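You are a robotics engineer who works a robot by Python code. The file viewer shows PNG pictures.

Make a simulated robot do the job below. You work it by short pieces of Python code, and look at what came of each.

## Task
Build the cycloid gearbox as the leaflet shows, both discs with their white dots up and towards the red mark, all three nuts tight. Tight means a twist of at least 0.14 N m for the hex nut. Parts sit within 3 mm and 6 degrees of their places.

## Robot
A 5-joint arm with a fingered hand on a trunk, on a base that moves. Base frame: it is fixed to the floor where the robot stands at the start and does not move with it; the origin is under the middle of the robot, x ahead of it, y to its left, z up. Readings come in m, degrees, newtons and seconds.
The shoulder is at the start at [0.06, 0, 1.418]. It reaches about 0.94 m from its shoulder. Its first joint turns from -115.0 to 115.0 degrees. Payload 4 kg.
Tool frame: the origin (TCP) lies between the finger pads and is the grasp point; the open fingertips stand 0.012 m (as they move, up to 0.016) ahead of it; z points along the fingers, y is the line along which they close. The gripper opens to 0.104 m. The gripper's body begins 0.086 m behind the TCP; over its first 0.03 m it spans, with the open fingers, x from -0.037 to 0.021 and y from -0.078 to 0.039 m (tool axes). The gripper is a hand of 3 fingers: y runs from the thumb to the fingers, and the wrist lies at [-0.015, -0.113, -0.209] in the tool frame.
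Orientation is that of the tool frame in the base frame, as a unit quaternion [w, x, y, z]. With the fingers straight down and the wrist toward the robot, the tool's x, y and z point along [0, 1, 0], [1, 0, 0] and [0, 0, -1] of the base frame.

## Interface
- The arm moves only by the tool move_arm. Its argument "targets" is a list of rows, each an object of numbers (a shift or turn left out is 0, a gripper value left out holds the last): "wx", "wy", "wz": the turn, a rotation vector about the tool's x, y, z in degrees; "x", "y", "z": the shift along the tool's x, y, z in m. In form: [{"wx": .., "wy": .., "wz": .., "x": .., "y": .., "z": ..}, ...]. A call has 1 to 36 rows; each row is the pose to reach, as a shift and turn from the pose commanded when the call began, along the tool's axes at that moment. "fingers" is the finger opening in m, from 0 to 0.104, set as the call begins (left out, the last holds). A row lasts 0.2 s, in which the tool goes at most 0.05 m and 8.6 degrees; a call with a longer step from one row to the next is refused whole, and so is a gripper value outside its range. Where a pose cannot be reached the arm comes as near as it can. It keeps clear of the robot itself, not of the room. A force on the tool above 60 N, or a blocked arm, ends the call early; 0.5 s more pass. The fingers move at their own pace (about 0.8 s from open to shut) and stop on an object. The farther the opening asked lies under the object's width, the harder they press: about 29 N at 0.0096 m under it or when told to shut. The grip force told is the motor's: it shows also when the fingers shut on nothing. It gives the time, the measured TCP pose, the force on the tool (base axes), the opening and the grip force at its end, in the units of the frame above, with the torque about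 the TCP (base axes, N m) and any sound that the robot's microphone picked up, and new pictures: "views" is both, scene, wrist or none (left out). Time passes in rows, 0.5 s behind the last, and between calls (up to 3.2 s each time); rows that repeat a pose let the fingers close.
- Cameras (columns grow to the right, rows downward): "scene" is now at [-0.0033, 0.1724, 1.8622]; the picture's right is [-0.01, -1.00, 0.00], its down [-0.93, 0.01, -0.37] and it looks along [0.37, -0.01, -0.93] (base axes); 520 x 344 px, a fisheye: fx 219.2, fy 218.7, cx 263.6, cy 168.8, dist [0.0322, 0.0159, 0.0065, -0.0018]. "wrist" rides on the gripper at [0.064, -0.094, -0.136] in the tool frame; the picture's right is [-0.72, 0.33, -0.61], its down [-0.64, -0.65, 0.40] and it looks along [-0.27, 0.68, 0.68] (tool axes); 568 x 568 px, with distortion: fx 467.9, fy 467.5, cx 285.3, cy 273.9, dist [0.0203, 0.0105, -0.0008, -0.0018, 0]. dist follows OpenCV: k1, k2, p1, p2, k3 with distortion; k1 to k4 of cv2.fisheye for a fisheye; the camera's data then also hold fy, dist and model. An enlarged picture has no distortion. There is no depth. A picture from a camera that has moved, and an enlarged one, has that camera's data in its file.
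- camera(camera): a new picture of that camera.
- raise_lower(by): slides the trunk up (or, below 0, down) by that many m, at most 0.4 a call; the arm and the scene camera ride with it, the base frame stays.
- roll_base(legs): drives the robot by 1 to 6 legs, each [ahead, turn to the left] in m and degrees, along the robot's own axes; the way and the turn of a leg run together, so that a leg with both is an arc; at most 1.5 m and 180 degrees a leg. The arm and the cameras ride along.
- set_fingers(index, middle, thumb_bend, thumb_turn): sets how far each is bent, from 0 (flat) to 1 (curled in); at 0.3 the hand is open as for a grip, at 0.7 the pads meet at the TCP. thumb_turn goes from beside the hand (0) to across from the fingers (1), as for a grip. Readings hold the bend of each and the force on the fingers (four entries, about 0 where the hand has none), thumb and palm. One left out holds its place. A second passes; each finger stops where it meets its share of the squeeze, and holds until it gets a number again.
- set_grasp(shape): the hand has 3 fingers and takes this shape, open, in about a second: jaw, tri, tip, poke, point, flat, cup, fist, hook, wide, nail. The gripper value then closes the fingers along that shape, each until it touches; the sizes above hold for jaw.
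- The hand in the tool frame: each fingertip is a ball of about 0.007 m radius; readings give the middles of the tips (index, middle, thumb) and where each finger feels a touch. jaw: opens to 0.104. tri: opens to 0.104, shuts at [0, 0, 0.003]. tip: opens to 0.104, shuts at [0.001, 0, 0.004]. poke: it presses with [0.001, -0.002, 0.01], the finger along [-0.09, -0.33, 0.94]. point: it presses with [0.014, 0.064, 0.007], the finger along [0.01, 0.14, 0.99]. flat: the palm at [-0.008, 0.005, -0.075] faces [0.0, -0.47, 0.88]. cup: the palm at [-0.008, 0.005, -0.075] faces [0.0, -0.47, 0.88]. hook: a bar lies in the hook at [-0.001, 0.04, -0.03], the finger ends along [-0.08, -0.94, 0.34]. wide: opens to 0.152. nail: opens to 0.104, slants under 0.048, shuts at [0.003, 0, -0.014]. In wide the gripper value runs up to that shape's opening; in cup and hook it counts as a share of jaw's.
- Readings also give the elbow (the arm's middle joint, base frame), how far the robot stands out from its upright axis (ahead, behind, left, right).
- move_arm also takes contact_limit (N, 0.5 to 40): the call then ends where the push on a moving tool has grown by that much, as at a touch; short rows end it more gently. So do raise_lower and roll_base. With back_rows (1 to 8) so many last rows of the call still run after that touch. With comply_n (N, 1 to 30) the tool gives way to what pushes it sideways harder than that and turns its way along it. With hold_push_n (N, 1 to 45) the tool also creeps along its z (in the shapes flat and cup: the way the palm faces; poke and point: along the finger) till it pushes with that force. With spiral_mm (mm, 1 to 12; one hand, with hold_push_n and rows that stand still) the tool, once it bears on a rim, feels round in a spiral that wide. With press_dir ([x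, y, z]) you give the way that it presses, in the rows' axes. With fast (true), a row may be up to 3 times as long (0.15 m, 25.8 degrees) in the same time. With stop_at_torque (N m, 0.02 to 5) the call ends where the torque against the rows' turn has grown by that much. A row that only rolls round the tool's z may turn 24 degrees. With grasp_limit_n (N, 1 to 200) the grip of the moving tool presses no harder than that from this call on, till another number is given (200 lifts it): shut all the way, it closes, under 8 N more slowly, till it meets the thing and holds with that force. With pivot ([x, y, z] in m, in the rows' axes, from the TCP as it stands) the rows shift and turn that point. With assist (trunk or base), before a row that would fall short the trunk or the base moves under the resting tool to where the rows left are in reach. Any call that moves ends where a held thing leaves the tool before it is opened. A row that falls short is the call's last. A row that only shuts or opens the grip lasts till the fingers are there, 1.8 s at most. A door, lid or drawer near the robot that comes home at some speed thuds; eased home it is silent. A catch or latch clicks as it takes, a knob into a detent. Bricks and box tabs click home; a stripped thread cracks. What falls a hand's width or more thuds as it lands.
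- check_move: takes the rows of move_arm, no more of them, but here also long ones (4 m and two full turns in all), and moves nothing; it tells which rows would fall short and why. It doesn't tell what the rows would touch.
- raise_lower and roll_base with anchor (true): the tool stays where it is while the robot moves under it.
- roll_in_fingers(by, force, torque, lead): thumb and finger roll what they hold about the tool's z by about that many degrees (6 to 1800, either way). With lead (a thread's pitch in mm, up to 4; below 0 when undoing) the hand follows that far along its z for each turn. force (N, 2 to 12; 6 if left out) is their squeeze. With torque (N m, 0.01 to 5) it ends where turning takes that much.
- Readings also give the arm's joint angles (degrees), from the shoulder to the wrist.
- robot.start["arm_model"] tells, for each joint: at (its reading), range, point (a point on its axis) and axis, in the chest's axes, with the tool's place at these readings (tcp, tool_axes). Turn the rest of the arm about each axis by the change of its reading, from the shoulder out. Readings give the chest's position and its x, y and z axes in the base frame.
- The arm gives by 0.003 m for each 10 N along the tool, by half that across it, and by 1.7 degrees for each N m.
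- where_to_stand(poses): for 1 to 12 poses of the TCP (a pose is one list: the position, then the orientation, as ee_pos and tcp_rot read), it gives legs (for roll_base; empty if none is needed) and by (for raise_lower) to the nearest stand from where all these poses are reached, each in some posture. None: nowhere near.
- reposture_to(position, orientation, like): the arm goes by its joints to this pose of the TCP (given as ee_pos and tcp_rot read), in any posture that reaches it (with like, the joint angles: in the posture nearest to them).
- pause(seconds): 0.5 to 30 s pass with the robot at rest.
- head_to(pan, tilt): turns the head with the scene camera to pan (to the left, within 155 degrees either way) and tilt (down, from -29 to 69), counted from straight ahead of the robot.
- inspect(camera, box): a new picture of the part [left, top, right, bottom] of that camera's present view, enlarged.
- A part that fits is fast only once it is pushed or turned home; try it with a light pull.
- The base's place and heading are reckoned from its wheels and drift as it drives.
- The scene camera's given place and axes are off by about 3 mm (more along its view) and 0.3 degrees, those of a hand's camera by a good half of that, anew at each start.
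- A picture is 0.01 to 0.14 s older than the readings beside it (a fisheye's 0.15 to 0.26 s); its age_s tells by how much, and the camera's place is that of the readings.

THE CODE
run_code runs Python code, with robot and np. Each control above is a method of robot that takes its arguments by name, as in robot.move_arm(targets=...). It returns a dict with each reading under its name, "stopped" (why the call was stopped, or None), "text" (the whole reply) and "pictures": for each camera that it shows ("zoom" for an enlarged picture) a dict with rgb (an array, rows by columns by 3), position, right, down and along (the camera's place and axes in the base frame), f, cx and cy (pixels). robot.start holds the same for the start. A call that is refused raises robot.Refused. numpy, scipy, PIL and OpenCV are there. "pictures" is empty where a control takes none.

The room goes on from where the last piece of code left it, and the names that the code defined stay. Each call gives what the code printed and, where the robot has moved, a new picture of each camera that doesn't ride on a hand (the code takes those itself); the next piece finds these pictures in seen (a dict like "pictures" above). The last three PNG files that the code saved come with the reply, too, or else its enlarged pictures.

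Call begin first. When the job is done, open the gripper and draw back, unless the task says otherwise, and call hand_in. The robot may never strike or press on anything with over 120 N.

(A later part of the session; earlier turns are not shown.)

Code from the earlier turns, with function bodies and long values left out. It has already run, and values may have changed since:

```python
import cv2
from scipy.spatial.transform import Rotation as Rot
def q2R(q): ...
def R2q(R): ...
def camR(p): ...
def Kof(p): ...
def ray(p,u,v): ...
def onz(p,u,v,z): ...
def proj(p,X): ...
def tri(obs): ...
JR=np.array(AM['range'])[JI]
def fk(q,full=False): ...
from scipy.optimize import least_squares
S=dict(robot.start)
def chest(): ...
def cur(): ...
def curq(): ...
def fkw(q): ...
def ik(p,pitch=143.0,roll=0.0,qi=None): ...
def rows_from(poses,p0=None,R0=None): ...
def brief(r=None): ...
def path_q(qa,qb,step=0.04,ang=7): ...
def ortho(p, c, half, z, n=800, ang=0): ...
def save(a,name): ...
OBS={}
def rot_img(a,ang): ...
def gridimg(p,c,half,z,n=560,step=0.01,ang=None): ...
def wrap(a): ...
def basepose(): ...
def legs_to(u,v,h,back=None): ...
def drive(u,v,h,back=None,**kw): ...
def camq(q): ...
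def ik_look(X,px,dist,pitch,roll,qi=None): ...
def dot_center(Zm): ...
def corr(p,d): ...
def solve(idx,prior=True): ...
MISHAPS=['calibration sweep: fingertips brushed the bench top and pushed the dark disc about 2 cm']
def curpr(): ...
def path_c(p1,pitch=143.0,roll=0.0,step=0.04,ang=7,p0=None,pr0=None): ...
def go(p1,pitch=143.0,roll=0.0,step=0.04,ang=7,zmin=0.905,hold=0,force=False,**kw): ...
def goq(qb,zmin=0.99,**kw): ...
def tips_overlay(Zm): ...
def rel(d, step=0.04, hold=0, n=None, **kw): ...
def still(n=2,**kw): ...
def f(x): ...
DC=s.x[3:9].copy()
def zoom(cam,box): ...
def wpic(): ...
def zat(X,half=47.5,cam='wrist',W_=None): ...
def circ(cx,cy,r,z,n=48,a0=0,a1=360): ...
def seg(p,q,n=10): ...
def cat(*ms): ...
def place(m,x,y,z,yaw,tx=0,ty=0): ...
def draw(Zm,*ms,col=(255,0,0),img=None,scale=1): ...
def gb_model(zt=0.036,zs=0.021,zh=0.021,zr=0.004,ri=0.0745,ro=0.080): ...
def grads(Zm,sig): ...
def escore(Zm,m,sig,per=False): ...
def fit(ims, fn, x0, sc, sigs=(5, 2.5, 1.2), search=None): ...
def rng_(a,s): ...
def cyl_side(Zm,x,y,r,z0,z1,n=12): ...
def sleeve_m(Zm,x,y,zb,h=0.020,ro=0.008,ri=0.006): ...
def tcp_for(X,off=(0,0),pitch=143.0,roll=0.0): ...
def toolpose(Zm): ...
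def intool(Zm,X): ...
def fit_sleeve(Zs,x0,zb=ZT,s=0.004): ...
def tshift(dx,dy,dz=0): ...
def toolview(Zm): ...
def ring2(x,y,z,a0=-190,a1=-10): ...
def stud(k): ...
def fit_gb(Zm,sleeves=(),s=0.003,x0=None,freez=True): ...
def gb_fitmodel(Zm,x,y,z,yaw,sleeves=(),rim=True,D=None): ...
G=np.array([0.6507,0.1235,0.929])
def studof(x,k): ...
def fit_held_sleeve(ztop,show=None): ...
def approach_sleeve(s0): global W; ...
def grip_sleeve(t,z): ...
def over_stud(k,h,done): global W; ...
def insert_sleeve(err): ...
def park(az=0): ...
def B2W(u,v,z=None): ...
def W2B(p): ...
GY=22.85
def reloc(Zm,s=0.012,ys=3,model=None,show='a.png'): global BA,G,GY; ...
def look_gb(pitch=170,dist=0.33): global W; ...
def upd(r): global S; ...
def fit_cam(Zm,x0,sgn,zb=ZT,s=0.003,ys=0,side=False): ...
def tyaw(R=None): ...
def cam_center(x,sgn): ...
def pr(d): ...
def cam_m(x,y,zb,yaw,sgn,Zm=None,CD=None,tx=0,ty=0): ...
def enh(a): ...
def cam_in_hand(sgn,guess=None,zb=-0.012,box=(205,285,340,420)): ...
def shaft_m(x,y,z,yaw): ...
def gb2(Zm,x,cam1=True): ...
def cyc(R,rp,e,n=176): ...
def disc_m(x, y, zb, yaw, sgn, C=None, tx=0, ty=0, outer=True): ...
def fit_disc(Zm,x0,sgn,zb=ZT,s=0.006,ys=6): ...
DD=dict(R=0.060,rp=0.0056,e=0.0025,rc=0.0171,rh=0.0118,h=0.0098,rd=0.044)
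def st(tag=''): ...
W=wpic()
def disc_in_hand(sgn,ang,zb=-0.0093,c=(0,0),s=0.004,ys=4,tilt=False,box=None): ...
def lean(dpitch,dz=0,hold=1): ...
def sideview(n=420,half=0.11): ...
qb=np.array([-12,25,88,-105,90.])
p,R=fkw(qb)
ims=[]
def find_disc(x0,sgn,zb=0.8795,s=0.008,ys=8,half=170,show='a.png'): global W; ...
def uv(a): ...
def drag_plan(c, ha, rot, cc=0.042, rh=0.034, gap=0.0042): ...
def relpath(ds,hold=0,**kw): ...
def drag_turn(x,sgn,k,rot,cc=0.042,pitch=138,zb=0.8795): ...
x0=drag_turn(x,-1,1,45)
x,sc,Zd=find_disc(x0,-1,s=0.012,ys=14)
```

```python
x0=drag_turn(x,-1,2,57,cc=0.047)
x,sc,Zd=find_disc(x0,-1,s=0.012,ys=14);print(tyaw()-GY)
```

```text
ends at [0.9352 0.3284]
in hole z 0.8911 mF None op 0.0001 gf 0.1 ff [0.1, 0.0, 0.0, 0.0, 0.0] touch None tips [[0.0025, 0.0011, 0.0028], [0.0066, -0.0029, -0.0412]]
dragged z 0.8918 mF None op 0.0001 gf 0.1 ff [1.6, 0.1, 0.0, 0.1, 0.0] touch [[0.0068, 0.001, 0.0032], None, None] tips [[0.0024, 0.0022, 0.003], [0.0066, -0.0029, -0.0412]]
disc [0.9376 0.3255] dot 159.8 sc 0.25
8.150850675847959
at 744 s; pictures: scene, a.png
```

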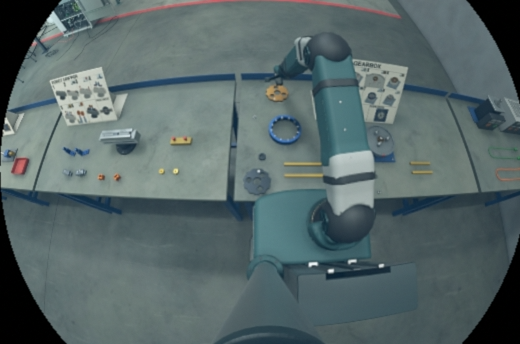

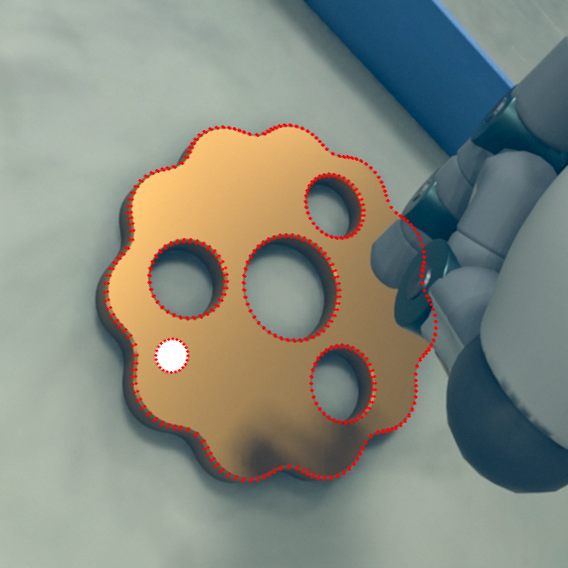

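```python
upd(robot.set_grasp(shape='tip'));still(4,fingers=0.084);print(S['fingertips'])
GO=np.array([0.0,0.0152])
r=go(tcp_for([*x[:2],0.915],GO),zmin=0.90)
Zd=zoom('wrist',[40,130,440,530]);x,sc=fit_disc(Zd,x,-1,zb=0.8795,s=0.003,ys=2);t=intool(Zd,[*x[:2],0.889]);th=intool(Zd,[*(x[:2]+0.034*uv(x[2]+210)),0.889]);print(x,sc,t,th)
z=(toolpose(Zd)[0][2]+cur()[0][2])/2
r=rel(tshift(th[0]-0.0,t[1]-GO[1]));r=rel([0,0,0.8925-z],step=0.002,contact_limit=3.5);st('pre')
for i in range(8):
    r=rel([0,0,-0.0007],hold=2);st('dn')
    if S.get('touch') and max(S['finger forces'])>0.8: break
save(enh(tips_overlay(zoom('wrist',[100,190,450,540]))),'a.png')
```

```text
[[0.0014, 0.0337, 0.0076], [-0.009, -0.0033, -0.051], [0.0005, -0.034, 0.0045]]
[  0.7158   0.6628 183.1665] 0.1958632225292354 [-0.0007  0.0138  0.0259] [0.0003 0.0478 0.026 ]
pre z 0.8956 mF None op 0.0841 gf 0.1 ff [0.0, 0.0, 0.0, 0.0, 0.1] touch None tips [[0.0005, 0.0488, 0.0044], [0.0006, -0.0505, 0.0029]]
dn z 0.8958 mF [-0.25, -0.7, 0.28] op 0.0841 gf 0.0 ff [0.0, 0.0, 0.0, 0.0, 0.0] touch None tips [[0.0005, 0.0488, 0.0044], [0.0006, -0.0505, 0.0029]]
dn z 0.8934 mF [-0.21, 0.18, -0.07] op 0.0841 gf 0.0 ff [0.0, 0.0, 0.1, 0.0, 0.1] touch None tips [[0.0005, 0.0488, 0.0044], [0.0006, -0.0505, 0.0029]]
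dn z 0.8925 mF [-0.02, 0.04, -0.24] op 0.0841 gf 0.0 ff [0.0, 0.1, 0.0, 0.0, 0.1] touch None tips [[0.0005, 0.0488, 0.0044], [0.0006, -0.0505, 0.0029]]
dn z 0.8921 mF [-0.06, 0.1, 0.33] op 0.0841 gf 0.0 ff [0.1, 0.1, 0.0, 0.0, 0.1] touch None tips [[0.0005, 0.0488, 0.0044], [0.0006, -0.0505, 0.0029]]
dn z 0.8908 mF [-0.07, 0.04, -0.36] op 0.0841 gf 0.0 ff [0.0, 0.0, 0.0, 0.0, 0.1] touch None tips [[0.0005, 0.0488, 0.0044], [0.0006, -0.0505, 0.0029]]
dn z 0.8894 mF [-0.06, 0.54, 1.11] op 0.0841 gf 0.0 ff [0.0, 0.0, 0.1, 0.1, 1.1] touch [None, None, [0.0018, -0.0534, 0.0097]] tips [[0.0005, 0.0488, 0.0044], [0.0006, -0.0505, 0.0029]]
at 757 s; pictures: scene, a.png
```

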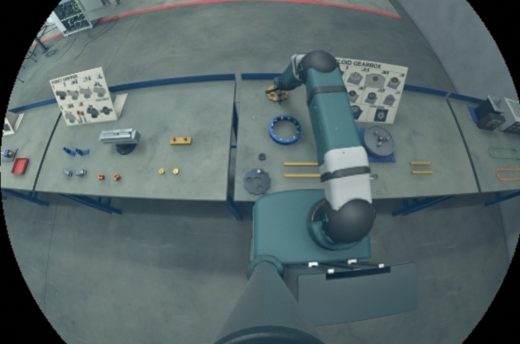

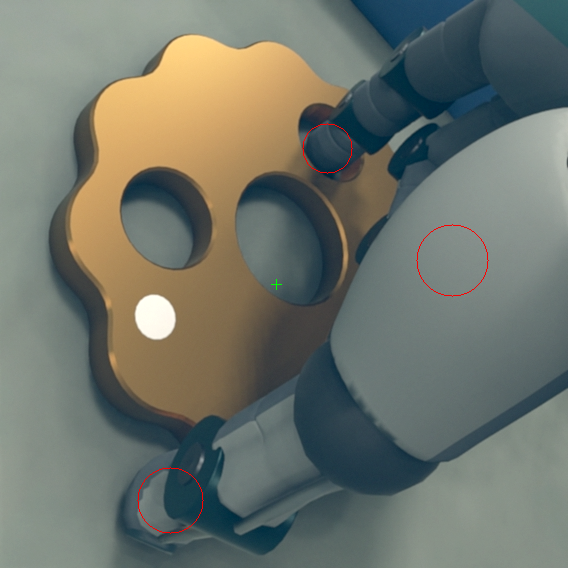

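```python
print(curpr())
lean(0.5,0.0);st('lean')
still(8,fingers=0.05,grasp_limit_n=14);st('shut')
for i in range(9):
    r=rel([0,0,0.001],hold=2);st('up%d'%i)
    if r['stopped'] or S['opening']<0.066: break
d=disc_in_hand(-1,151,zb=-0.011,c=(0,0.015),tilt=True,box=[90,160,440,510]);save(d['im'],'a.png')
```

```text
(np.float64(142.8), np.float64(0.0))
lean z 0.8893 mF None op 0.0801 gf 0.0 ff [0.0, 0.1, 0.1, 0.1, 0.1] touch None tips [[0.0005, 0.0488, 0.0044], [-0.0004, -0.0496, 0.0019]]
shut z 0.8922 mF [-0.22, 0.21, 2.16] op 0.0714 gf 14.2 ff [16.0, 0.0, 0.0, 0.0, 12.7] touch [[0.0002, 0.0405, 0.0057], None, [-0.0023, -0.0376, 0.0039]] tips [[-0.0009, 0.0422, 0.0046], [0.0005, -0.0432, 0.0033]]
up0 z 0.8922 mF [-0.08, 0.07, 1.04] op 0.0714 gf 14.1 ff [15.3, 0.2, 0.0, 0.0, 12.7] touch [[-0.0016, 0.04, 0.0048], None, [-0.0025, -0.0386, 0.0033]] tips [[-0.0009, 0.0422, 0.0046], [0.0005, -0.0432, 0.0033]]
up1 z 0.8924 mF [0.44, -0.14, -1.25] op 0.0713 gf 14.3 ff [14.6, 0.1, 0.0, 0.0, 12.8] touch [[-0.0012, 0.0389, 0.0051], None, [-0.0025, -0.0384, 0.0033]] tips [[-0.0009, 0.0422, 0.0046], [0.0005, -0.0432, 0.0033]]
up2 z 0.8917 mF [-0.26, -0.18, -2.18] op 0.0726 gf 14.0 ff [14.3, 0.1, 0.0, 0.0, 12.7] touch [[-0.0007, 0.039, 0.0051], None, [-0.0032, -0.0382, 0.0034]] tips [[-0.0004, 0.0414, 0.0037], [-0.0016, -0.0431, 0.0027]]
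up3 z 0.8922 mF [0.05, -0.6, -4.17] op 0.0727 gf 14.0 ff [13.1, 0.1, 0.0, 0.0, 12.8] touch [[0.0004, 0.0382, 0.004], None, [-0.0035, -0.0382, 0.0031]] tips [[-0.0004, 0.0414, 0.0037], [-0.0016, -0.0431, 0.0027]]
up4 z 0.893 mF [-0.23, -0.06, -5.45] op 0.0721 gf 13.9 ff [13.9, 0.0, 0.0, 0.1, 13.3] touch [[-0.0002, 0.0381, 0.0029], None, [-0.0021, -0.0373, 0.0031]] tips [[-0.0004, 0.0414, 0.0037], [-0.0001, -0.0436, 0.0033]]
up5 z 0.8926 mF [-0.07, -0.29, -6.1] op 0.0721 gf 13.8 ff [14.0, 0.1, 0.1, 0.0, 13.0] touch [[-0.0004, 0.0373, 0.0043], None, [-0.0019, -0.038, 0.003]] tips [[-0.0004, 0.0414, 0.0037], [-0.0001, -0.0436, 0.0033]]
up6 z 0.895 mF [-0.39, 0.47, -6.43] op 0.0722 gf 14.0 ff [13.7, 0.0, 0.1, 0.0, 12.8] touch [[-0.0006, 0.0373, 0.0052], None, [-0.0011, -0.0382, 0.0027]] tips [[-0.0004, 0.0414, 0.0037], [-0.0001, -0.0436, 0.0033]]
up7 z 0.8958 mF [0.14, 0.14, -6.44] op 0.0722 gf 14.2 ff [13.8, 0.0, 0.1, 0.0, 12.9] touch [[0.0007, 0.0381, 0.0043], None, [-0.0012, -0.0379, 0.0031]] tips [[-0.0004, 0.0414, 0.0037], [-0.0001, -0.0436, 0.0033]]
up8 z 0.8967 mF [0.04, 0.15, -6.7] op 0.0722 gf 14.2 ff [13.8, 0.0, 0.0, 0.0, 12.7] touch [[-0.0001, 0.0385, 0.0039], None, [-0.0013, -0.0377, 0.0031]] tips [[-0.0004, 0.0414, 0.0037], [-0.0001, -0.0436, 0.0033]]
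disc c [ 0.16 16.31] ang 152.64 sc 0.18 zb -13.59 tilt [0.5  1.59]
at 766 s; pictures: scene, a.png
```

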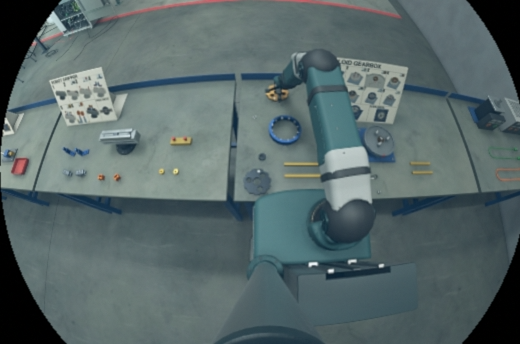

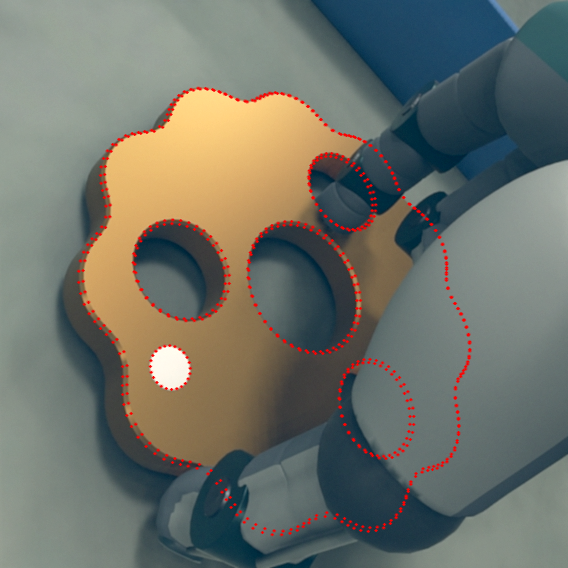

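```python
for i in range(2):
    upd(robot.pause(seconds=6));st('wait');print(S['torque'])
    d=disc_in_hand(-1,152,zb=d['zb'],c=d['c'],tilt=True,s=0.002,ys=2,box=[90,160,440,510])
save(d['im'],'a.png')
```

```text
wait z 0.8967 mF [0.0, -0.04, -6.28] op 0.0722 gf 13.6 ff [13.8, 0.0, 0.1, 0.0, 12.7] touch [[0.0, 0.0385, 0.0044], None, [-0.0005, -0.038, 0.0023]] tips [[-0.0004, 0.0414, 0.0037], [-0.0001, -0.0436, 0.0033]]
[-0.03, 0.08, 0.0]
disc c [ 0.16 16.3 ] ang 152.64 sc 0.18 zb -13.59 tilt [0.53 1.69]
wait z 0.8967 mF [-0.07, 0.01, -6.32] op 0.0721 gf 14.1 ff [13.8, 0.1, 0.0, 0.0, 12.7] touch [[0.0002, 0.0378, 0.004], None, [-0.0012, -0.0367, 0.0035]] tips [[-0.0004, 0.0414, 0.0037], [-0.0001, -0.0436, 0.0033]]
[-0.07, 0.08, -0.05]
disc c [ 0.15 16.29] ang 152.62 sc 0.18 zb -13.60 tilt [0.53 1.7 ]
at 778 s; pictures: scene, a.png
```

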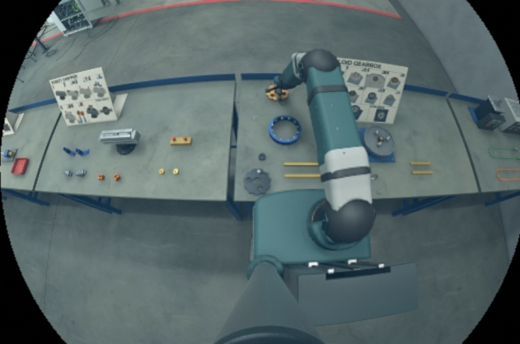

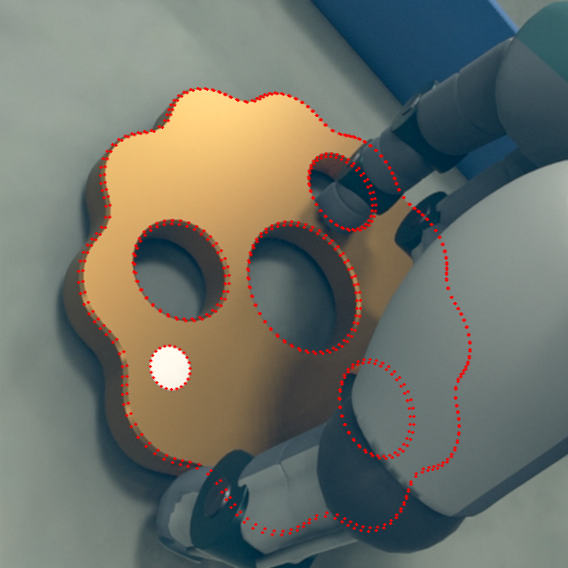

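```python
def smooth(d,T=None,vmax=0.06,hold=1,**kw):
    d=np.array(d,float);L=np.linalg.norm(d);n=int(np.clip(np.ceil((T or 1.6*L/vmax)/0.2),4,35))
    t=np.arange(1,n+1)/n;s=(1-np.cos(np.pi*t))/2
    return relpath([d*k for k in s],hold=hold,**kw)
w5=corr(OBS['w5'],DC);G_,GY_=G,GY
G,GY=np.array([0.6505,0.1235,0.93]),22.85
print([W2B(onz(w5,u,v,0.892)) for u,v in [(168,307),(221,291),(240,560),(298,560)]])
G,GY=G_,GY_
smooth([0,0,0.042],vmax=0.025);st()
dd=B2W(0.84,0.31)-cur()[0][:2];smooth([*dd,0]);st()
r=upd(robot.roll_base(legs=[[-0.12,0]]));st();print(basepose(),r['stopped'])
dd=B2W(0.50,0.20)-cur()[0][:2];smooth([*dd,0]);st()
d=disc_in_hand(-1,152,zb=d['zb'],c=d['c'],tilt=True,s=0.002,ys=2,box=[90,160,440,510])
W=wpic();save(W['rgb'],'a.png')
```

```text
[array([0.4908, 0.3055, 0.892 ]), array([0.5425, 0.3057, 0.892 ]), array([0.49  , 0.0615, 0.892 ]), array([0.5431, 0.0324, 0.892 ])]
 z 0.9401 mF None op 0.0721 gf 13.8 ff [13.7, 0.0, 0.0, 0.0, 12.6] touch [[0.0, 0.0384, 0.0035], None, [-0.0011, -0.0386, 0.0029]] tips [[-0.0004, 0.0414, 0.0037], [-0.0001, -0.0436, 0.0033]]
 z 0.941 mF None op 0.072 gf 13.7 ff [13.6, 0.1, 0.1, 0.0, 12.6] touch [[0.0, 0.0378, 0.0035], None, [-0.0012, -0.038, 0.0031]] tips [[-0.0004, 0.0414, 0.0037], [-0.0001, -0.0436, 0.0033]]
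 z 0.9417 mF None op 0.072 gf 14.1 ff [13.7, 0.0, 0.0, 0.0, 12.8] touch [[-0.0005, 0.0387, 0.0039], None, [-0.0004, -0.0383, 0.0031]] tips [[-0.0004, 0.0414, 0.0037], [0.001, -0.044, 0.0034]]
[ 0.0764  0.2156 -0.3394] None
STOP stopped in row 20: the held thing left the tool; the commanded pose is now the measured one
 z 0.9443 mF None op 0.0493 gf 0.1 ff [0.0, 0.0, 0.0, 0.0, 0.0] touch None tips [[-0.0003, 0.0318, 0.0042], [0.0001, -0.0334, 0.0037]]
disc c [-4.39 16.65] ang 153.51 sc 0.04 zb -12.28 tilt [-3.72  5.73]
at 790 s; pictures: scene, a.png
```

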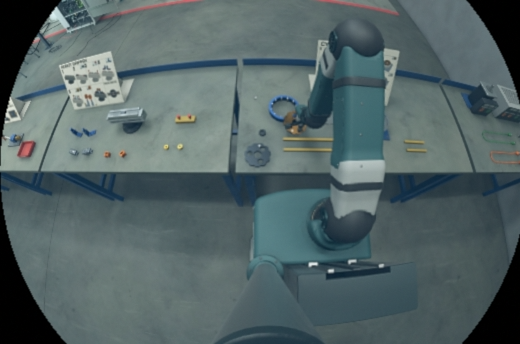

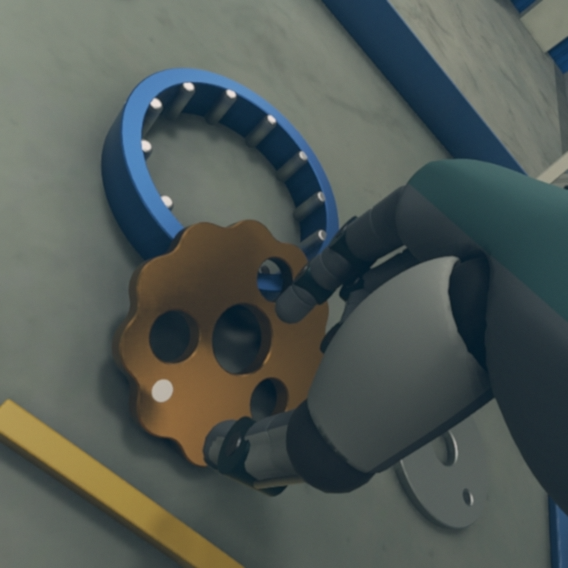

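```python
MISHAPS.append('orange disc slid out of the pinch in transit and fell ~4 cm, landing on the bench leaning on the ring')
print(r['text'])
r=rel([0,0,0.05]);still(3,fingers=0.09)
W=wpic();save(W['rgb'],'a.png')
Sc=robot.camera(camera='scene')['pictures']['scene'];save(zat(B2W(0.62,0.28,0.89),35,'scene',Sc)['rgb'],'b.png')
```

```text
clock: 785.6
ee_pos: [0.5225, 0.5617, 0.9417]
tcp_rot: [0.001, 0.489, 0.872, -0.003]
wrist_force: [0.4, -0.3, -6.5]
torque: [-0.07, 0.07, -0.02]
opening: 0.072
grasp_force: 14.1
shape: tip
bend: [0.43, 1.0, 0.43, 1.0]
finger forces: [13.7, 0.0, 0.0, 0.0, 12.8, 0.1]
fingertips: [[-0.0004, 0.0414, 0.0037], [-0.0091, -0.0026, -0.0591], [0.001, -0.044, 0.0034]]
touch: [[-0.0005, 0.0387, 0.0039], -, [-0.0004, -0.0383, 0.0031]]
joint angles: [-7.9, 54.1, 0.0, 101.2, 0.0, -12.0, -0.2]
elbow: [0.2793, 0.3987, 1.4564]
trunk travel left (down, up): [-0.803, 0.187]
robot x, y, heading: [-0.0291, 0.22, 23.1]
stands out: [0.699, 0.286, 0.326, 0.326]
chest position: [-0.0308, 0.2196, 1.2895]
chest axes: [[0.9183, 0.3958, 0.0003], [-0.3958, 0.9183, -0.0002], [-0.0004, 0.0, 1.0]]
head pan, tilt: [0.0, 68.1]
at 792 s; pictures: scene, a.png, b.png
```

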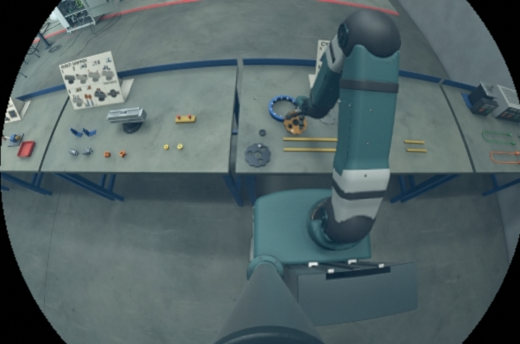

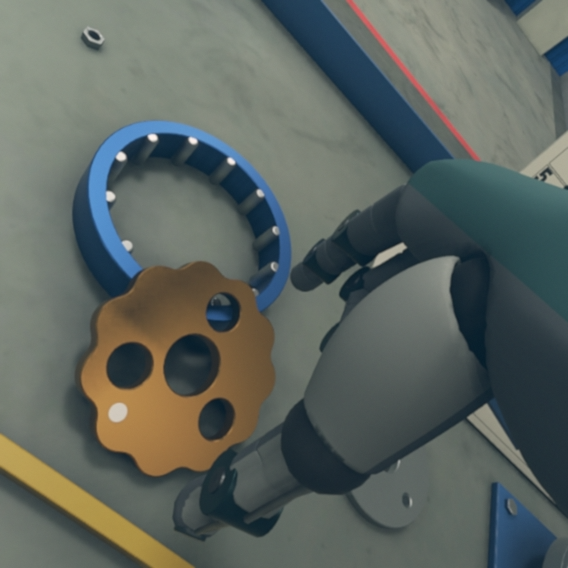

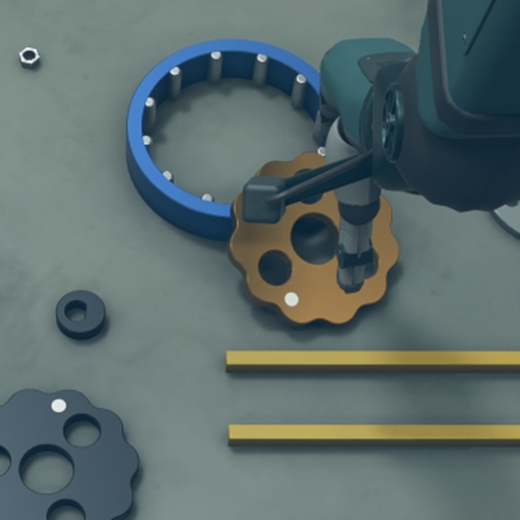

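```python
V1=zat(B2W(0.67,0.27,0.90),200)
r=go(B2W(0.62,0.27,1.06),175,zmin=0.95);upd(robot.pause(seconds=0.5));W=wpic();V2=zat(B2W(0.66,0.27,0.90),190)
c0=onz(V1,*proj(V1,onz(OBS.setdefault('tmpW',V1),0,0,0.9))[0],0.9)
save(np.hstack([V1['rgb'],V2['rgb']]),'a.png')
```

```text
at 794 s; pictures: scene, a.png
```

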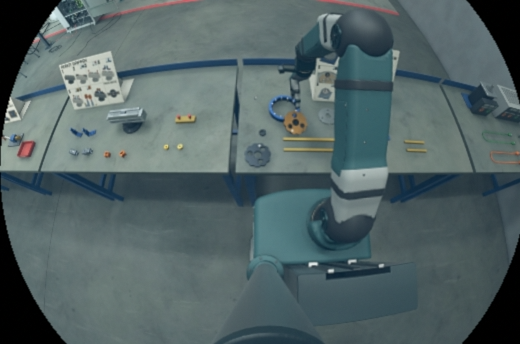

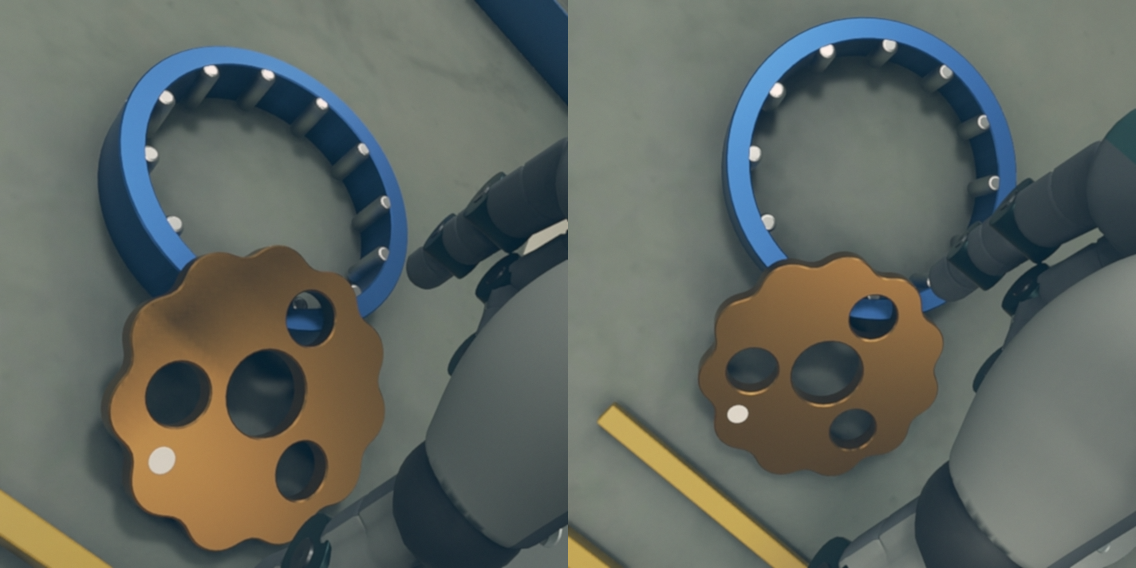

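```python
P=[tri([(V1,*a),(V2,*b)])[0] for a,b in [((266,393),(259,372)),((311,317),(306,316)),((178,393),(184,369)),((301,470),(284,428)),((161,460),(169,414))]]
P=np.array(P);print([W2B(p) for p in P])
M=np.array([[0,0,0],[*(0.034*uv(210)),0],[*(0.034*uv(-30)),0],[*(0.034*uv(90)),0],[0.044,0,0]])
Rr,_=Rot.align_vectors(P-P.mean(0),M-M.mean(0));c=P.mean(0)-Rr.apply(M.mean(0))
def disc6(y,sgn):
    m=disc_m(0,0,-DD['h'],0,sgn);R=Rot.from_rotvec(y[3:6]).as_matrix();return m[0]@R.T+y[:3],m[1]@R.T
y6,sc=fit([V1,V2],lambda y:disc6(y,-1),np.r_[c,Rr.as_rotvec()],[5e-4]*3+[0.01]*3,sigs=(3,2,1.2))
Rd=Rot.from_rotvec(y6[3:]).as_matrix();n=Rd[:,2];print(W2B(y6[:3]),sc,'tilt',np.degrees(np.arccos(n[2])),'up toward',wrap(np.degrees(np.arctan2(-n[1],-n[0]))-GY),'dot',wrap(np.degrees(np.arctan2(Rd[1,0],Rd[0,0]))-GY))
RD=dict(ro=0.072,ri=0.0625,h=0.030,R=0.060,rt=0.003,hp=0.030)
def ring_m(x,y,zb,yaw,Zm=None,C=None,tx=0,ty=0):
    C=C or RD;ms=[circ(0,0,C['ro'],C['h'],120),circ(0,0,C['ri'],C['h'],120)]
    for k in range(12): ms.append(circ(*(C['R']*uv(30*k)),C['rt'],C['hp'],10,30*k+60,30*k+300))
    m=place(cat(*ms),x,y,zb,yaw,tx,ty)
    if Zm is not None: m=cat(m,cyl_side(Zm,x,y,C['ro'],zb+0.0005,zb+C['h'],8))
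    return m
c=onz(V2,302,172,0.91)
xr,sc=fit([V1,V2],lambda x:ring_m(x[0],x[1],0.8795,x[2]),[c[0],c[1],GY+11],[5e-4,5e-4,1],search=[rng_(0.008,0.001)]*2+[rng_(14,2)],sigs=(3,2,1.2));print(W2B(xr[:2]),xr[2]-GY,sc)
yr,sc=fit([V1,V2],lambda y:ring_m(y[0],y[1],0.8795,y[2],None,dict(ro=y[3],ri=y[4],h=y[5],R=y[6],rt=0.003,hp=y[7])),[*xr,0.072,0.0625,0.03,0.06,0.03],[3e-4,3e-4,0.3]+[4e-4]*5,sigs=(3,2,1.2));print(W2B(yr[:2]),yr[2]-GY,yr[3:]*1000,sc)
C=dict(ro=yr[3],ri=yr[4],h=yr[5],R=yr[6],rt=0.003,hp=yr[7])
save(np.hstack([draw(V,disc6(y6,-1),ring_m(yr[0],yr[1],0.8795,yr[2],V,C)) for V in (V1,V2)]),'a.png')
```

```text
[array([0.6219, 0.251 , 0.9063]), array([0.6543, 0.2555, 0.9174]), array([0.6002, 0.2775, 0.9065]), array([0.6111, 0.2203, 0.8973]), array([0.5811, 0.2672, 0.9002])]
[0.6216 0.251  0.9075] 0.3294087757948017 tilt 19.818558086875523 up toward 38.61809156392775 dot 158.1171439361754
[0.707  0.2985] 10.833761414199891 0.18597005277396433
[0.7087 0.2992] 10.574403461847965 [71.1964 61.6852 27.6777 59.5544 27.121 ] 0.2990508802365004
at 794 s; pictures: a.png
```

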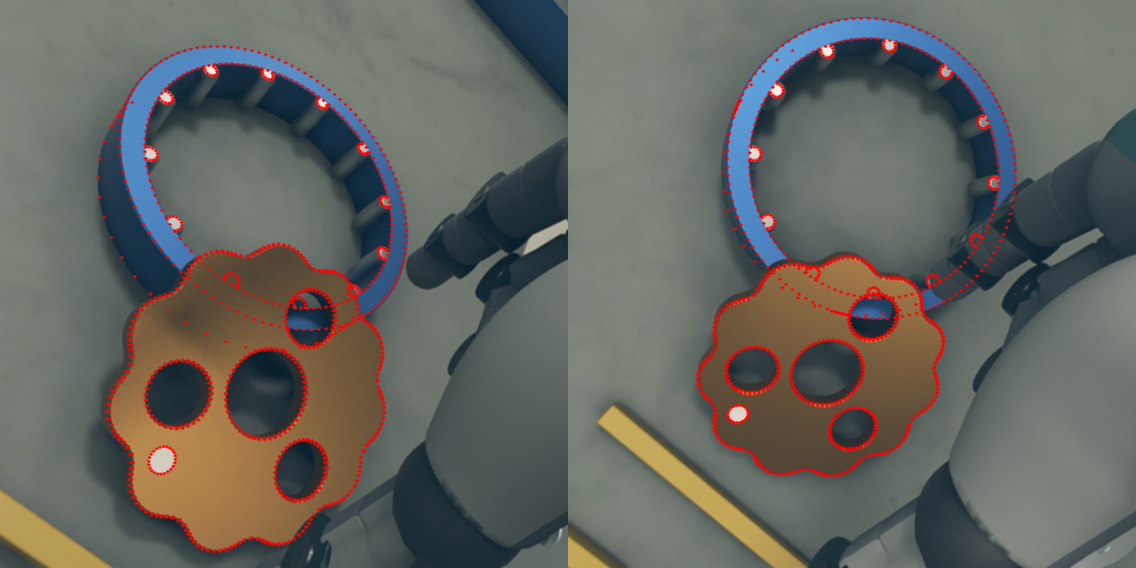

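```python
RD=dict(ro=0.0715,ri=0.062,h=0.0277,R=0.060,rt=0.003,hp=0.0272)
def ikz(p,z,qi=None):
    qi=curq() if qi is None else qi
    def f(q):
        P,R=fkw(q);return np.r_[(P-p)*10,R[:,2]-z]
    s=least_squares(f,qi,xtol=1e-13,ftol=1e-13,gtol=1e-14,x_scale=50);q=s.x
    return q,bool(np.linalg.norm(s.fun)<1e-3 and np.all(q>=JR[:,0]) and np.all(q<=JR[:,1]))
def plan_tilted(y6,delta=4.0,along=0.0362,depth=0.0072,xo=0.0):
    Rd=Rot.from_rotvec(y6[3:]).as_matrix();n=Rd[:,2];c=y6[:3]
    y0=np.r_[uv(tyaw()),0];q=np.array([0,50,110,-20,0.])
    for _ in range(5):
        y0=y0-n*(y0@n);y0/=np.linalg.norm(y0)
        z=-n*np.cos(np.radians(delta))+y0*np.sin(np.radians(delta))
        x0=np.cross(y0,-n)
        mid=c+y0*along-n*depth+x0*xo      # middle between the tip centres
        q,ok=ikz(mid-z*0.0035,z,q);P,R=fkw(q);y0=R[:,1]
    y0=y0-n*(y0@n);y0/=np.linalg.norm(y0)
    return q,ok,P,R,np.degrees(np.arctan2(y0@Rd[:,1],y0@Rd[:,0]))
q,ok,P,R,ang=plan_tilted(y6);print(q,ok,q[1:4].sum(),W2B(P),'tool y from dot',ang,'yaw',tyaw(R)-GY)
for f in ([0.006,0.0325,0.004],[-0.011,0.0325,0.004],[0,-0.033,0.003]):
    X=P+R@f;print(W2B(X),'from ring centre',np.linalg.norm(X[:2]-yr[:2]),'in disc',Rd.T@(X-y6[:3]))
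```

```text
[ -0.2016  60.2913 120.8755 -56.3706  18.7789] True 124.79617051522206 [0.6566 0.243  0.9116] tool y from dot -172.2717975509383 yaw -15.45336331696425
[0.6891 0.2412 0.9186] from ring centre 0.06124096747562024 in disc [-0.0672 -0.0152 -0.0054]
[0.686  0.2251 0.9141] from ring centre 0.0775188703162862 in disc [-0.0695  0.0017 -0.0054]
[0.627  0.2521 0.8997] from ring centre 0.09427404581097258 in disc [-0.0032 -0.0004 -0.009 ]
at 794 s; pictures: none, as the robot has not moved
```

```python
upd(robot.set_grasp(shape='jaw'));still(3,fingers=0.051)
r=go(B2W(0.60,0.22,1.06),143,zmin=0.97)
r=upd(robot.raise_lower(by=0.07));park(0)
yB=dict(c=W2B(y6[:3]),R=Rot.from_euler('z',-GY,degrees=True).as_matrix()@Rot.from_rotvec(y6[3:]).as_matrix())
RINGB=np.array([0.7087,0.2992,10.6])
r=drive(0.085,-0.055,0,back=False)
Zg=look_gb();reloc(Zg,s=0.018);print(basepose())
y6=np.r_[B2W(*yB['c']),Rot.from_matrix(Rot.from_euler('z',GY,degrees=True).as_matrix()@yB['R']).as_rotvec()]
r=go(B2W(0.60,0.23,1.0),130,zmin=0.96);W=wpic();V1=zat(y6[:3],170)
y6,sc=fit(V1,lambda y:disc6(y,-1),y6,[5e-4]*3+[0.01]*3,sigs=(3,2,1.2),search=[rng_(0.005,0.001)]*2);print(W2B(y6[:3]),sc)
save(draw(V1,disc6(y6,-1)),'b.png')
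q,ok,P,R,ang=plan_tilted(y6);print(q,ok,q[1:4].sum(),W2B(P),'tool y from dot',ang,'yaw',tyaw(R)-GY)
Rd=Rot.from_rotvec(y6[3:]).as_matrix()
for f in ([0.006,0.0325,0.004],[-0.011,0.0325,0.004],[0,-0.033,0.003]):
    X=P+R@f;print(W2B(X),'from ring centre',np.linalg.norm(W2B(X)[:2]-RINGB[:2]),'in disc',Rd.T@(X-y6[:3]))
```

```text
legs [[0.0, -87.878], [0.271, 0.0], [0.0, 88.217]]
base [ 0.0719 -0.0575 -0.6394] None
reloc [-7.1964  3.9272] 0.1782719321967896 0.23815667664935955
[ 0.0772 -0.0622 -0.9177]
[0.6208 0.2482 0.9061] 0.3408314240077696
[-31.7782  76.0202  96.795  -53.8763   3.4884] True 118.93899458943993 [0.6516 0.2649 0.9149] tool y from dot -131.22862671844382 yaw 27.835179028266236
[0.6763 0.2849 0.9248] from ring centre 0.035402434853153246 in disc [-0.0407 -0.0556 -0.0054]
[0.6846 0.2701 0.9239] from ring centre 0.03778940687347484 in disc [-0.0535 -0.0444 -0.0054]
[0.626  0.2515 0.8988] from ring centre 0.09549583394549145 in disc [-0.0021 -0.0024 -0.009 ]
at 816 s; pictures: scene, a.png, b.png
```

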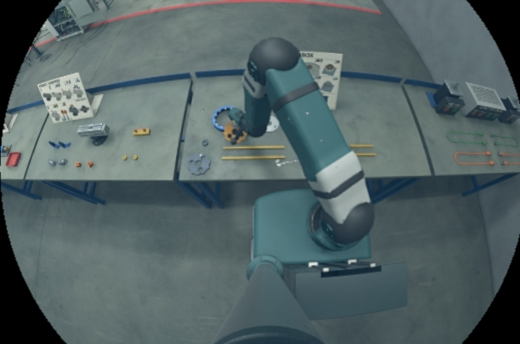

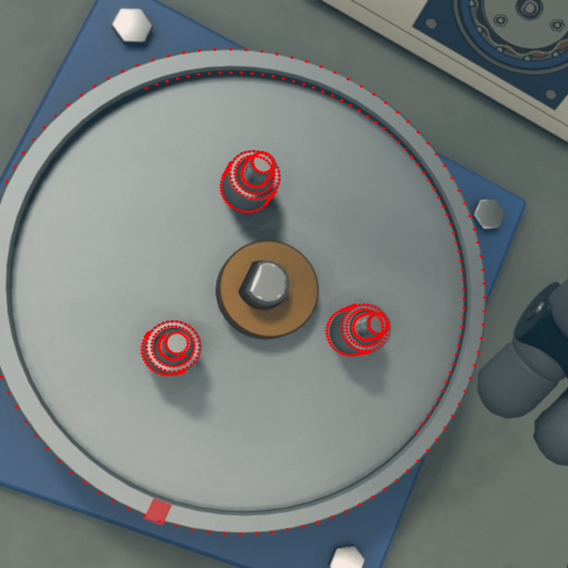

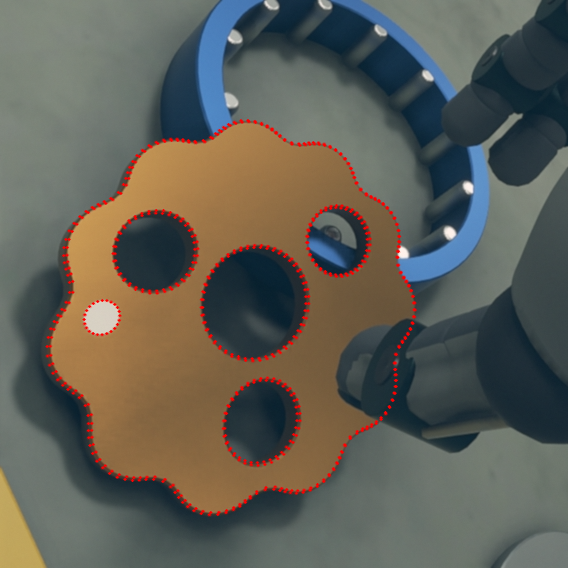

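```python
pi_,ro_=q[1:4].sum(),q[4]
r=go(P-0.035*R[:,2],pi_,ro_,zmin=0.905);brief()
V1=zoom('wrist',[0,200,368,568]);y6,sc=fit(V1,lambda y:disc6(y,-1),y6,[5e-4]*3+[0.01]*3,sigs=(3,2,1.2),search=[rng_(0.003,0.001)]*2);print(W2B(y6[:3]),sc)
q,ok,P,R,ang=plan_tilted(y6);pt,Rt=toolpose(V1);e=P-pt;print('in tool',Rt.T@e,q[1:4].sum(),q[4],curpr())
ez=(e@Rt[:,2])*Rt[:,2]
r=rel(e-ez);r=rel(ez,step=0.0015,contact_limit=3.5,hold=2);st()
V2=zoom('wrist',[20,200,388,568]);y7,sc=fit(V2,lambda y:disc6(y,-1),y6,[5e-4]*3+[0.01]*3,sigs=(3,2,1.2));pt,Rt=toolpose(V2);Rd=Rot.from_rotvec(y7[3:]).as_matrix()
print(sc,[Rd.T@(pt+Rt@np.array(f)-y7[:3]) for f in S['fingertips']])
save(draw(V2,disc6(y7,-1),img=enh(tips_overlay(V2))),'a.png')
```

```text
t 816.8 stop None p [0.4647, 0.4855, 0.9469] F [-0.2, 0.2, -0.1] T [0.0, 0.0, 0.01] open 0.051 gf 0.0 q [-31.5  70.1 104.  -54.9   3.7] base [0.0754, -0.0324, 22.7] cz 1.3603
[0.6205 0.2483 0.9054] 0.20832590910970458
in tool [0.0007 0.0002 0.0348] 119.10681701799228 2.8899623536075847 (np.float64(119.19999999999999), np.float64(3.7))
 z 0.9155 mF [0.17, -0.11, -0.13] op 0.051 gf 0.0 ff [0.1, 0.0, 0.1, 0.1, 0.0] touch None tips [[0.0062, 0.0328, 0.0039], [0.0002, -0.0327, 0.0038]]
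0.18196813038533063 [array([-0.0422, -0.0555, -0.0059]), array([-0.0548, -0.0441, -0.0061]), array([-0.0036, -0.0025, -0.0107])]
at 823 s; pictures: scene, a.png
```

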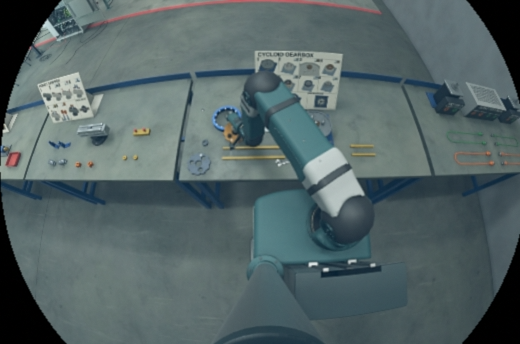

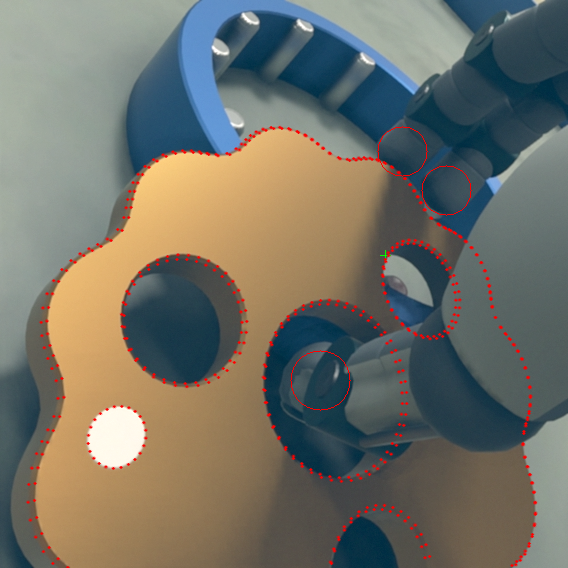

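```python
lean(3.2,0.0003);st('lean')
still(8,fingers=0.0,grasp_limit_n=22);st('shut')
for i in range(6):
    r=rel([0,0,0.0015],hold=2);st('up%d'%i)
    if r['stopped'] or S['opening']<0.026: break
d=disc_in_hand(-1,131,zb=-0.005,c=(0,-0.037),tilt=True,ys=6);save(d['im'],'a.png')
```

```text
lean z 0.9156 mF None op 0.051 gf 0.0 ff [0.0, 0.0, 0.0, 0.1, 0.1] touch None tips [[0.0062, 0.0328, 0.0039], [0.0002, -0.0327, 0.0038]]
shut z 0.916 mF [-0.11, -0.02, -0.24] op 0.0288 gf 21.8 ff [14.5, 7.0, 0.0, 0.1, 22.3] touch [[0.0061, 0.0178, 0.0032], [-0.0112, 0.0137, 0.0034], [-0.0003, -0.0216, 0.0024]] tips [[0.0057, 0.022, 0.0034], [0.0005, -0.026, 0.0033]]
up0 z 0.9169 mF [-0.32, -0.33, -0.93] op 0.0291 gf 21.9 ff [13.4, 6.6, 0.1, 0.0, 22.7] touch [[0.0057, 0.0184, 0.0024], [-0.0118, 0.0144, 0.0029], [-0.0005, -0.0217, 0.0025]] tips [[0.0057, 0.022, 0.0034], [0.0005, -0.026, 0.0033]]
up1 z 0.9188 mF [-0.04, -0.4, -4.09] op 0.0288 gf 22.5 ff [13.2, 6.7, 0.0, 0.0, 22.6] touch [[0.0057, 0.0176, 0.0027], [-0.0125, 0.0138, 0.0027], [-0.0002, -0.0214, 0.0031]] tips [[0.0057, 0.022, 0.0034], [0.0005, -0.026, 0.0033]]
up2 z 0.9211 mF [-0.27, 0.26, -4.3] op 0.0286 gf 22.3 ff [11.6, 6.3, 0.0, 0.1, 22.0] touch [[0.006, 0.0178, 0.0005], [-0.0125, 0.0148, 0.0019], [-0.0001, -0.0219, 0.0025]] tips [[0.0057, 0.022, 0.0034], [0.0005, -0.026, 0.0033]]
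up3 z 0.9212 mF [0.53, 0.19, -2.08] op 0.0212 gf 21.9 ff [14.4, 1.5, 0.0, 0.0, 17.3] touch [[0.0066, 0.0237, -0.0131], [-0.0124, 0.0203, -0.0102], [0.0006, -0.0152, -0.0038]] tips [[0.0055, 0.0163, 0.002], [-0.001, -0.0174, 0.0015]]
disc c [ -1.81 -32.99] ang 134.03 sc 0.15 zb -1.66 tilt [-12.42  -3.75]
at 830 s; pictures: scene, a.png
```

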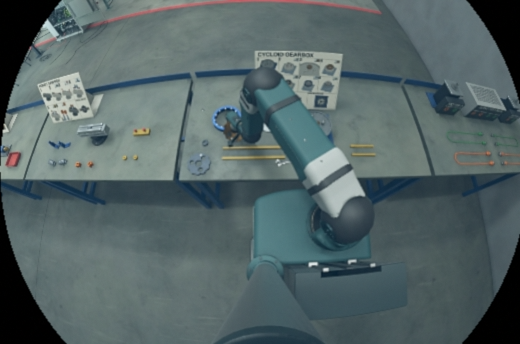

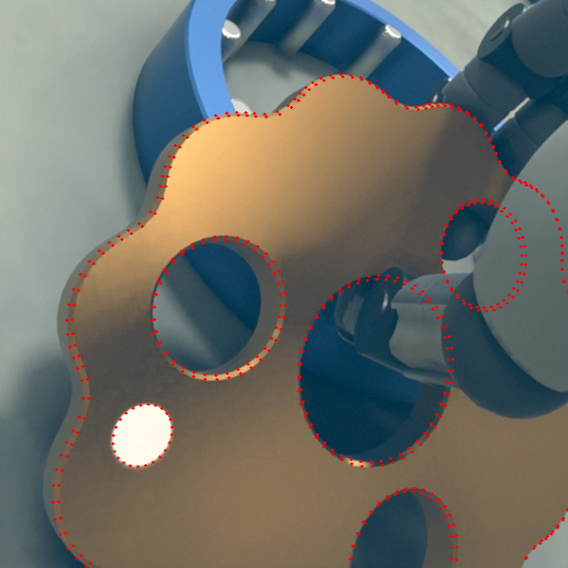

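```python
r=rel([0,0,-0.006],step=0.001);st()
for op in (0.026,0.031,0.036,0.042,0.051):
    still(3,fingers=op);st(str(op))
V2=zoom('wrist',[20,200,388,568]);y7,sc=fit(V2,lambda y:disc6(y,-1),y6,[1e-3]*3+[0.02]*3,sigs=(5,3,2,1.2),search=[rng_(0.005,0.001)]*2);pt,Rt=toolpose(V2);Rd=Rot.from_rotvec(y7[3:]).as_matrix()
print(sc,W2B(y7[:3]),np.degrees(np.arccos(Rd[2,2])),[Rd.T@(pt+Rt@np.array(f)-y7[:3]) for f in S['fingertips']])
save(draw(V2,disc6(y7,-1),img=enh(tips_overlay(V2))),'a.png')
```

```text
z 0.9167 mF None op 0.0213 gf 22.0 ff [16.7, 2.0, 0.1, 0.0, 18.5] touch [[0.006, 0.0236, -0.0133], [-0.0128, 0.0208, -0.011], [0.0001, -0.0145, -0.0065]] tips [[0.0051, 0.0172, 0.0029], [0.0004, -0.0172, 0.0024]]
0.026 z 0.9163 mF [0.9, 1.14, -2.46] op 0.0281 gf 0.0 ff [1.8, 0.8, 0.0, 0.1, 2.1] touch [[0.0057, 0.0223, -0.0102], [-0.0117, 0.0195, -0.0096], [-0.0002, -0.0172, -0.0044]] tips [[0.0053, 0.0199, 0.0029], [0.0005, -0.0201, 0.0023]]
0.031 z 0.9161 mF [0.82, 0.61, -1.48] op 0.0306 gf 3.6 ff [2.6, 0.7, 0.0, 0.0, 4.6] touch [[0.0058, 0.0209, -0.0039], [-0.0127, 0.0174, -0.0031], [0.0011, -0.0185, -0.0006]] tips [[0.0057, 0.0226, 0.0038], [-0.0002, -0.0231, 0.0036]]
0.036 z 0.9167 mF [0.02, -0.55, -1.54] op 0.0379 gf 0.1 ff [0.5, 0.1, 0.1, 0.1, 2.9] touch [[0.0057, 0.0183, 0.0032], None, [0.0009, -0.0212, 0.0027]] tips [[0.0064, 0.0246, 0.0038], [0.0004, -0.0274, 0.0025]]
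0.042 z 0.9156 mF [-0.66, -1.18, -0.44] op 0.0408 gf 0.0 ff [0.0, 0.0, 0.1, 0.0, 0.3] touch None tips [[0.0054, 0.0272, 0.005], [-0.0008, -0.0292, 0.0012]]
0.051 z 0.9155 mF [0.17, -0.11, 0.16] op 0.0503 gf 0.0 ff [0.0, 0.0, 0.0, 0.1, 0.0] touch None tips [[0.0059, 0.032, 0.0042], [-0.0003, -0.034, 0.0026]]
0.1787371735121948 [0.6226 0.2465 0.9062] 20.103641868973924 [array([-0.0418, -0.0556, -0.0072]), array([-0.0536, -0.0447, -0.0069]), array([-0.0017, -0.0028, -0.0068])]
at 839 s; pictures: scene, a.png
```

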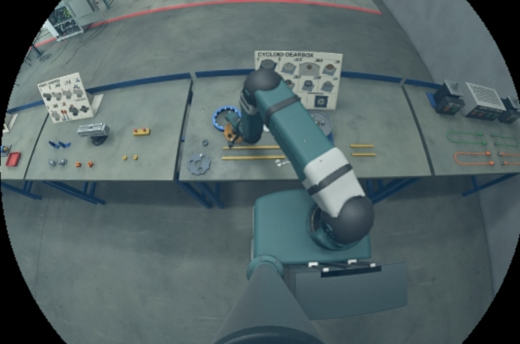

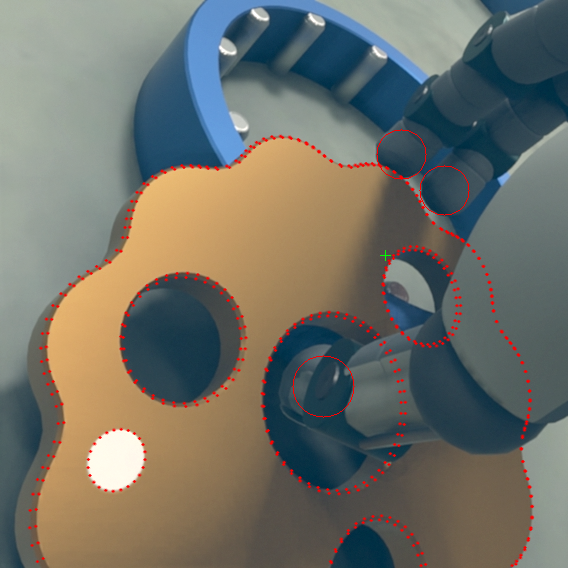

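```python
def depths():
    global y7
    V2=zoom('wrist',[20,200,388,568]);y7,sc=fit(V2,lambda y:disc6(y,-1),y7,[7e-4]*3+[0.015]*3,sigs=(4,2.5,1.2));pt,Rt=toolpose(V2);Rd=Rot.from_rotvec(y7[3:]).as_matrix()
    print('sc %.2f'%sc,'tilt %.1f'%np.degrees(np.arccos(Rd[2,2])),'depths',[round(-(Rd.T@(pt+Rt@np.array(f)-y7[:3]))[2]*1000,1) for f in S['fingertips']]);return V2
lean(-4.3,0.0009);V2=depths()
still(8,fingers=0.0,grasp_limit_n=20);st('shut');V2=depths()
for i in range(6):
    r=rel([0,0,0.0012],hold=2);st('up%d'%i);V2=depths()
    if r['stopped'] or S['opening']<0.026: break
save(draw(V2,disc6(y7,-1),img=enh(tips_overlay(V2))),'a.png')
```

```text
sc 0.18 tilt 20.2 depths [np.float64(4.4), np.float64(4.2), np.float64(8.3)]
shut z 0.9165 mF [0.09, 0.14, 0.16] op 0.0299 gf 19.7 ff [12.6, 5.9, 0.0, 0.1, 19.3] touch [[0.0069, 0.017, 0.003], [-0.0104, 0.0148, 0.0034], [-0.0003, -0.0213, 0.0035]] tips [[0.0058, 0.0224, 0.005], [0.0002, -0.0265, 0.0029]]
sc 0.18 tilt 19.8 depths [np.float64(6.0), np.float64(5.8), np.float64(8.3)]
up0 z 0.9188 mF [-0.3, -0.73, -0.1] op 0.0297 gf 20.2 ff [12.4, 6.2, 0.1, 0.0, 20.0] touch [[0.0068, 0.0175, 0.0027], [-0.0107, 0.0143, 0.0027], [0.0003, -0.0226, 0.003]] tips [[0.0067, 0.0216, 0.0042], [0.0002, -0.0265, 0.0029]]
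sc 0.18 tilt 20.2 depths [np.float64(5.1), np.float64(5.5), np.float64(7.8)]
up1 z 0.9186 mF [1.05, 0.29, -1.03] op 0.0294 gf 19.8 ff [12.7, 5.8, 0.1, 0.0, 19.7] touch [[0.007, 0.0178, 0.0041], [-0.0107, 0.0137, 0.0038], [0.001, -0.0219, 0.0032]] tips [[0.0067, 0.0219, 0.0036], [0.0002, -0.0265, 0.0029]]
sc 0.18 tilt 20.8 depths [np.float64(4.7), np.float64(5.5), np.float64(7.5)]
up2 z 0.9194 mF [-0.09, -0.35, -3.87] op 0.029 gf 20.0 ff [12.2, 5.6, 0.0, 0.1, 20.1] touch [[0.0076, 0.0173, 0.0039], [-0.011, 0.0138, 0.0039], [0.0007, -0.0222, 0.0037]] tips [[0.0066, 0.0205, 0.0033], [0.0002, -0.0265, 0.0029]]
sc 0.18 tilt 21.3 depths [np.float64(4.7), np.float64(5.6), np.float64(7.3)]
up3 z 0.9223 mF [0.1, -0.26, -4.34] op 0.0289 gf 19.6 ff [12.7, 5.7, 0.1, 0.0, 20.0] touch [[0.0072, 0.017, 0.0034], [-0.0124, 0.0132, 0.003], [0.0009, -0.0227, 0.0032]] tips [[0.0066, 0.0205, 0.0033], [0.0012, -0.0267, 0.003]]
sc 0.18 tilt 21.9 depths [np.float64(4.8), np.float64(5.9), np.float64(7.0)]
up4 z 0.9214 mF [0.22, -0.52, -4.66] op 0.0289 gf 19.9 ff [12.4, 5.4, 0.0, 0.0, 20.0] touch [[0.0064, 0.0167, 0.0038], [-0.0112, 0.0136, 0.0025], [0.0007, -0.0229, 0.0034]] tips [[0.0066, 0.0205, 0.0033], [0.0012, -0.0267, 0.003]]
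sc 0.18 tilt 22.6 depths [np.float64(4.9), np.float64(4.3), np.float64(6.6)]
up5 z 0.9227 mF [-0.18, 0.35, -5.4] op 0.0283 gf 20.0 ff [12.4, 4.6, 0.1, 0.0, 19.3] touch [[0.0076, 0.0173, 0.0044], [-0.0111, 0.0129, 0.0041], [0.0012, -0.0235, 0.0025]] tips [[0.0066, 0.0205, 0.0033], [0.0012, -0.0267, 0.003]]
sc 0.18 tilt 23.6 depths [np.float64(5.0), np.float64(5.8), np.float64(6.1)]
at 848 s; pictures: scene, a.png
```

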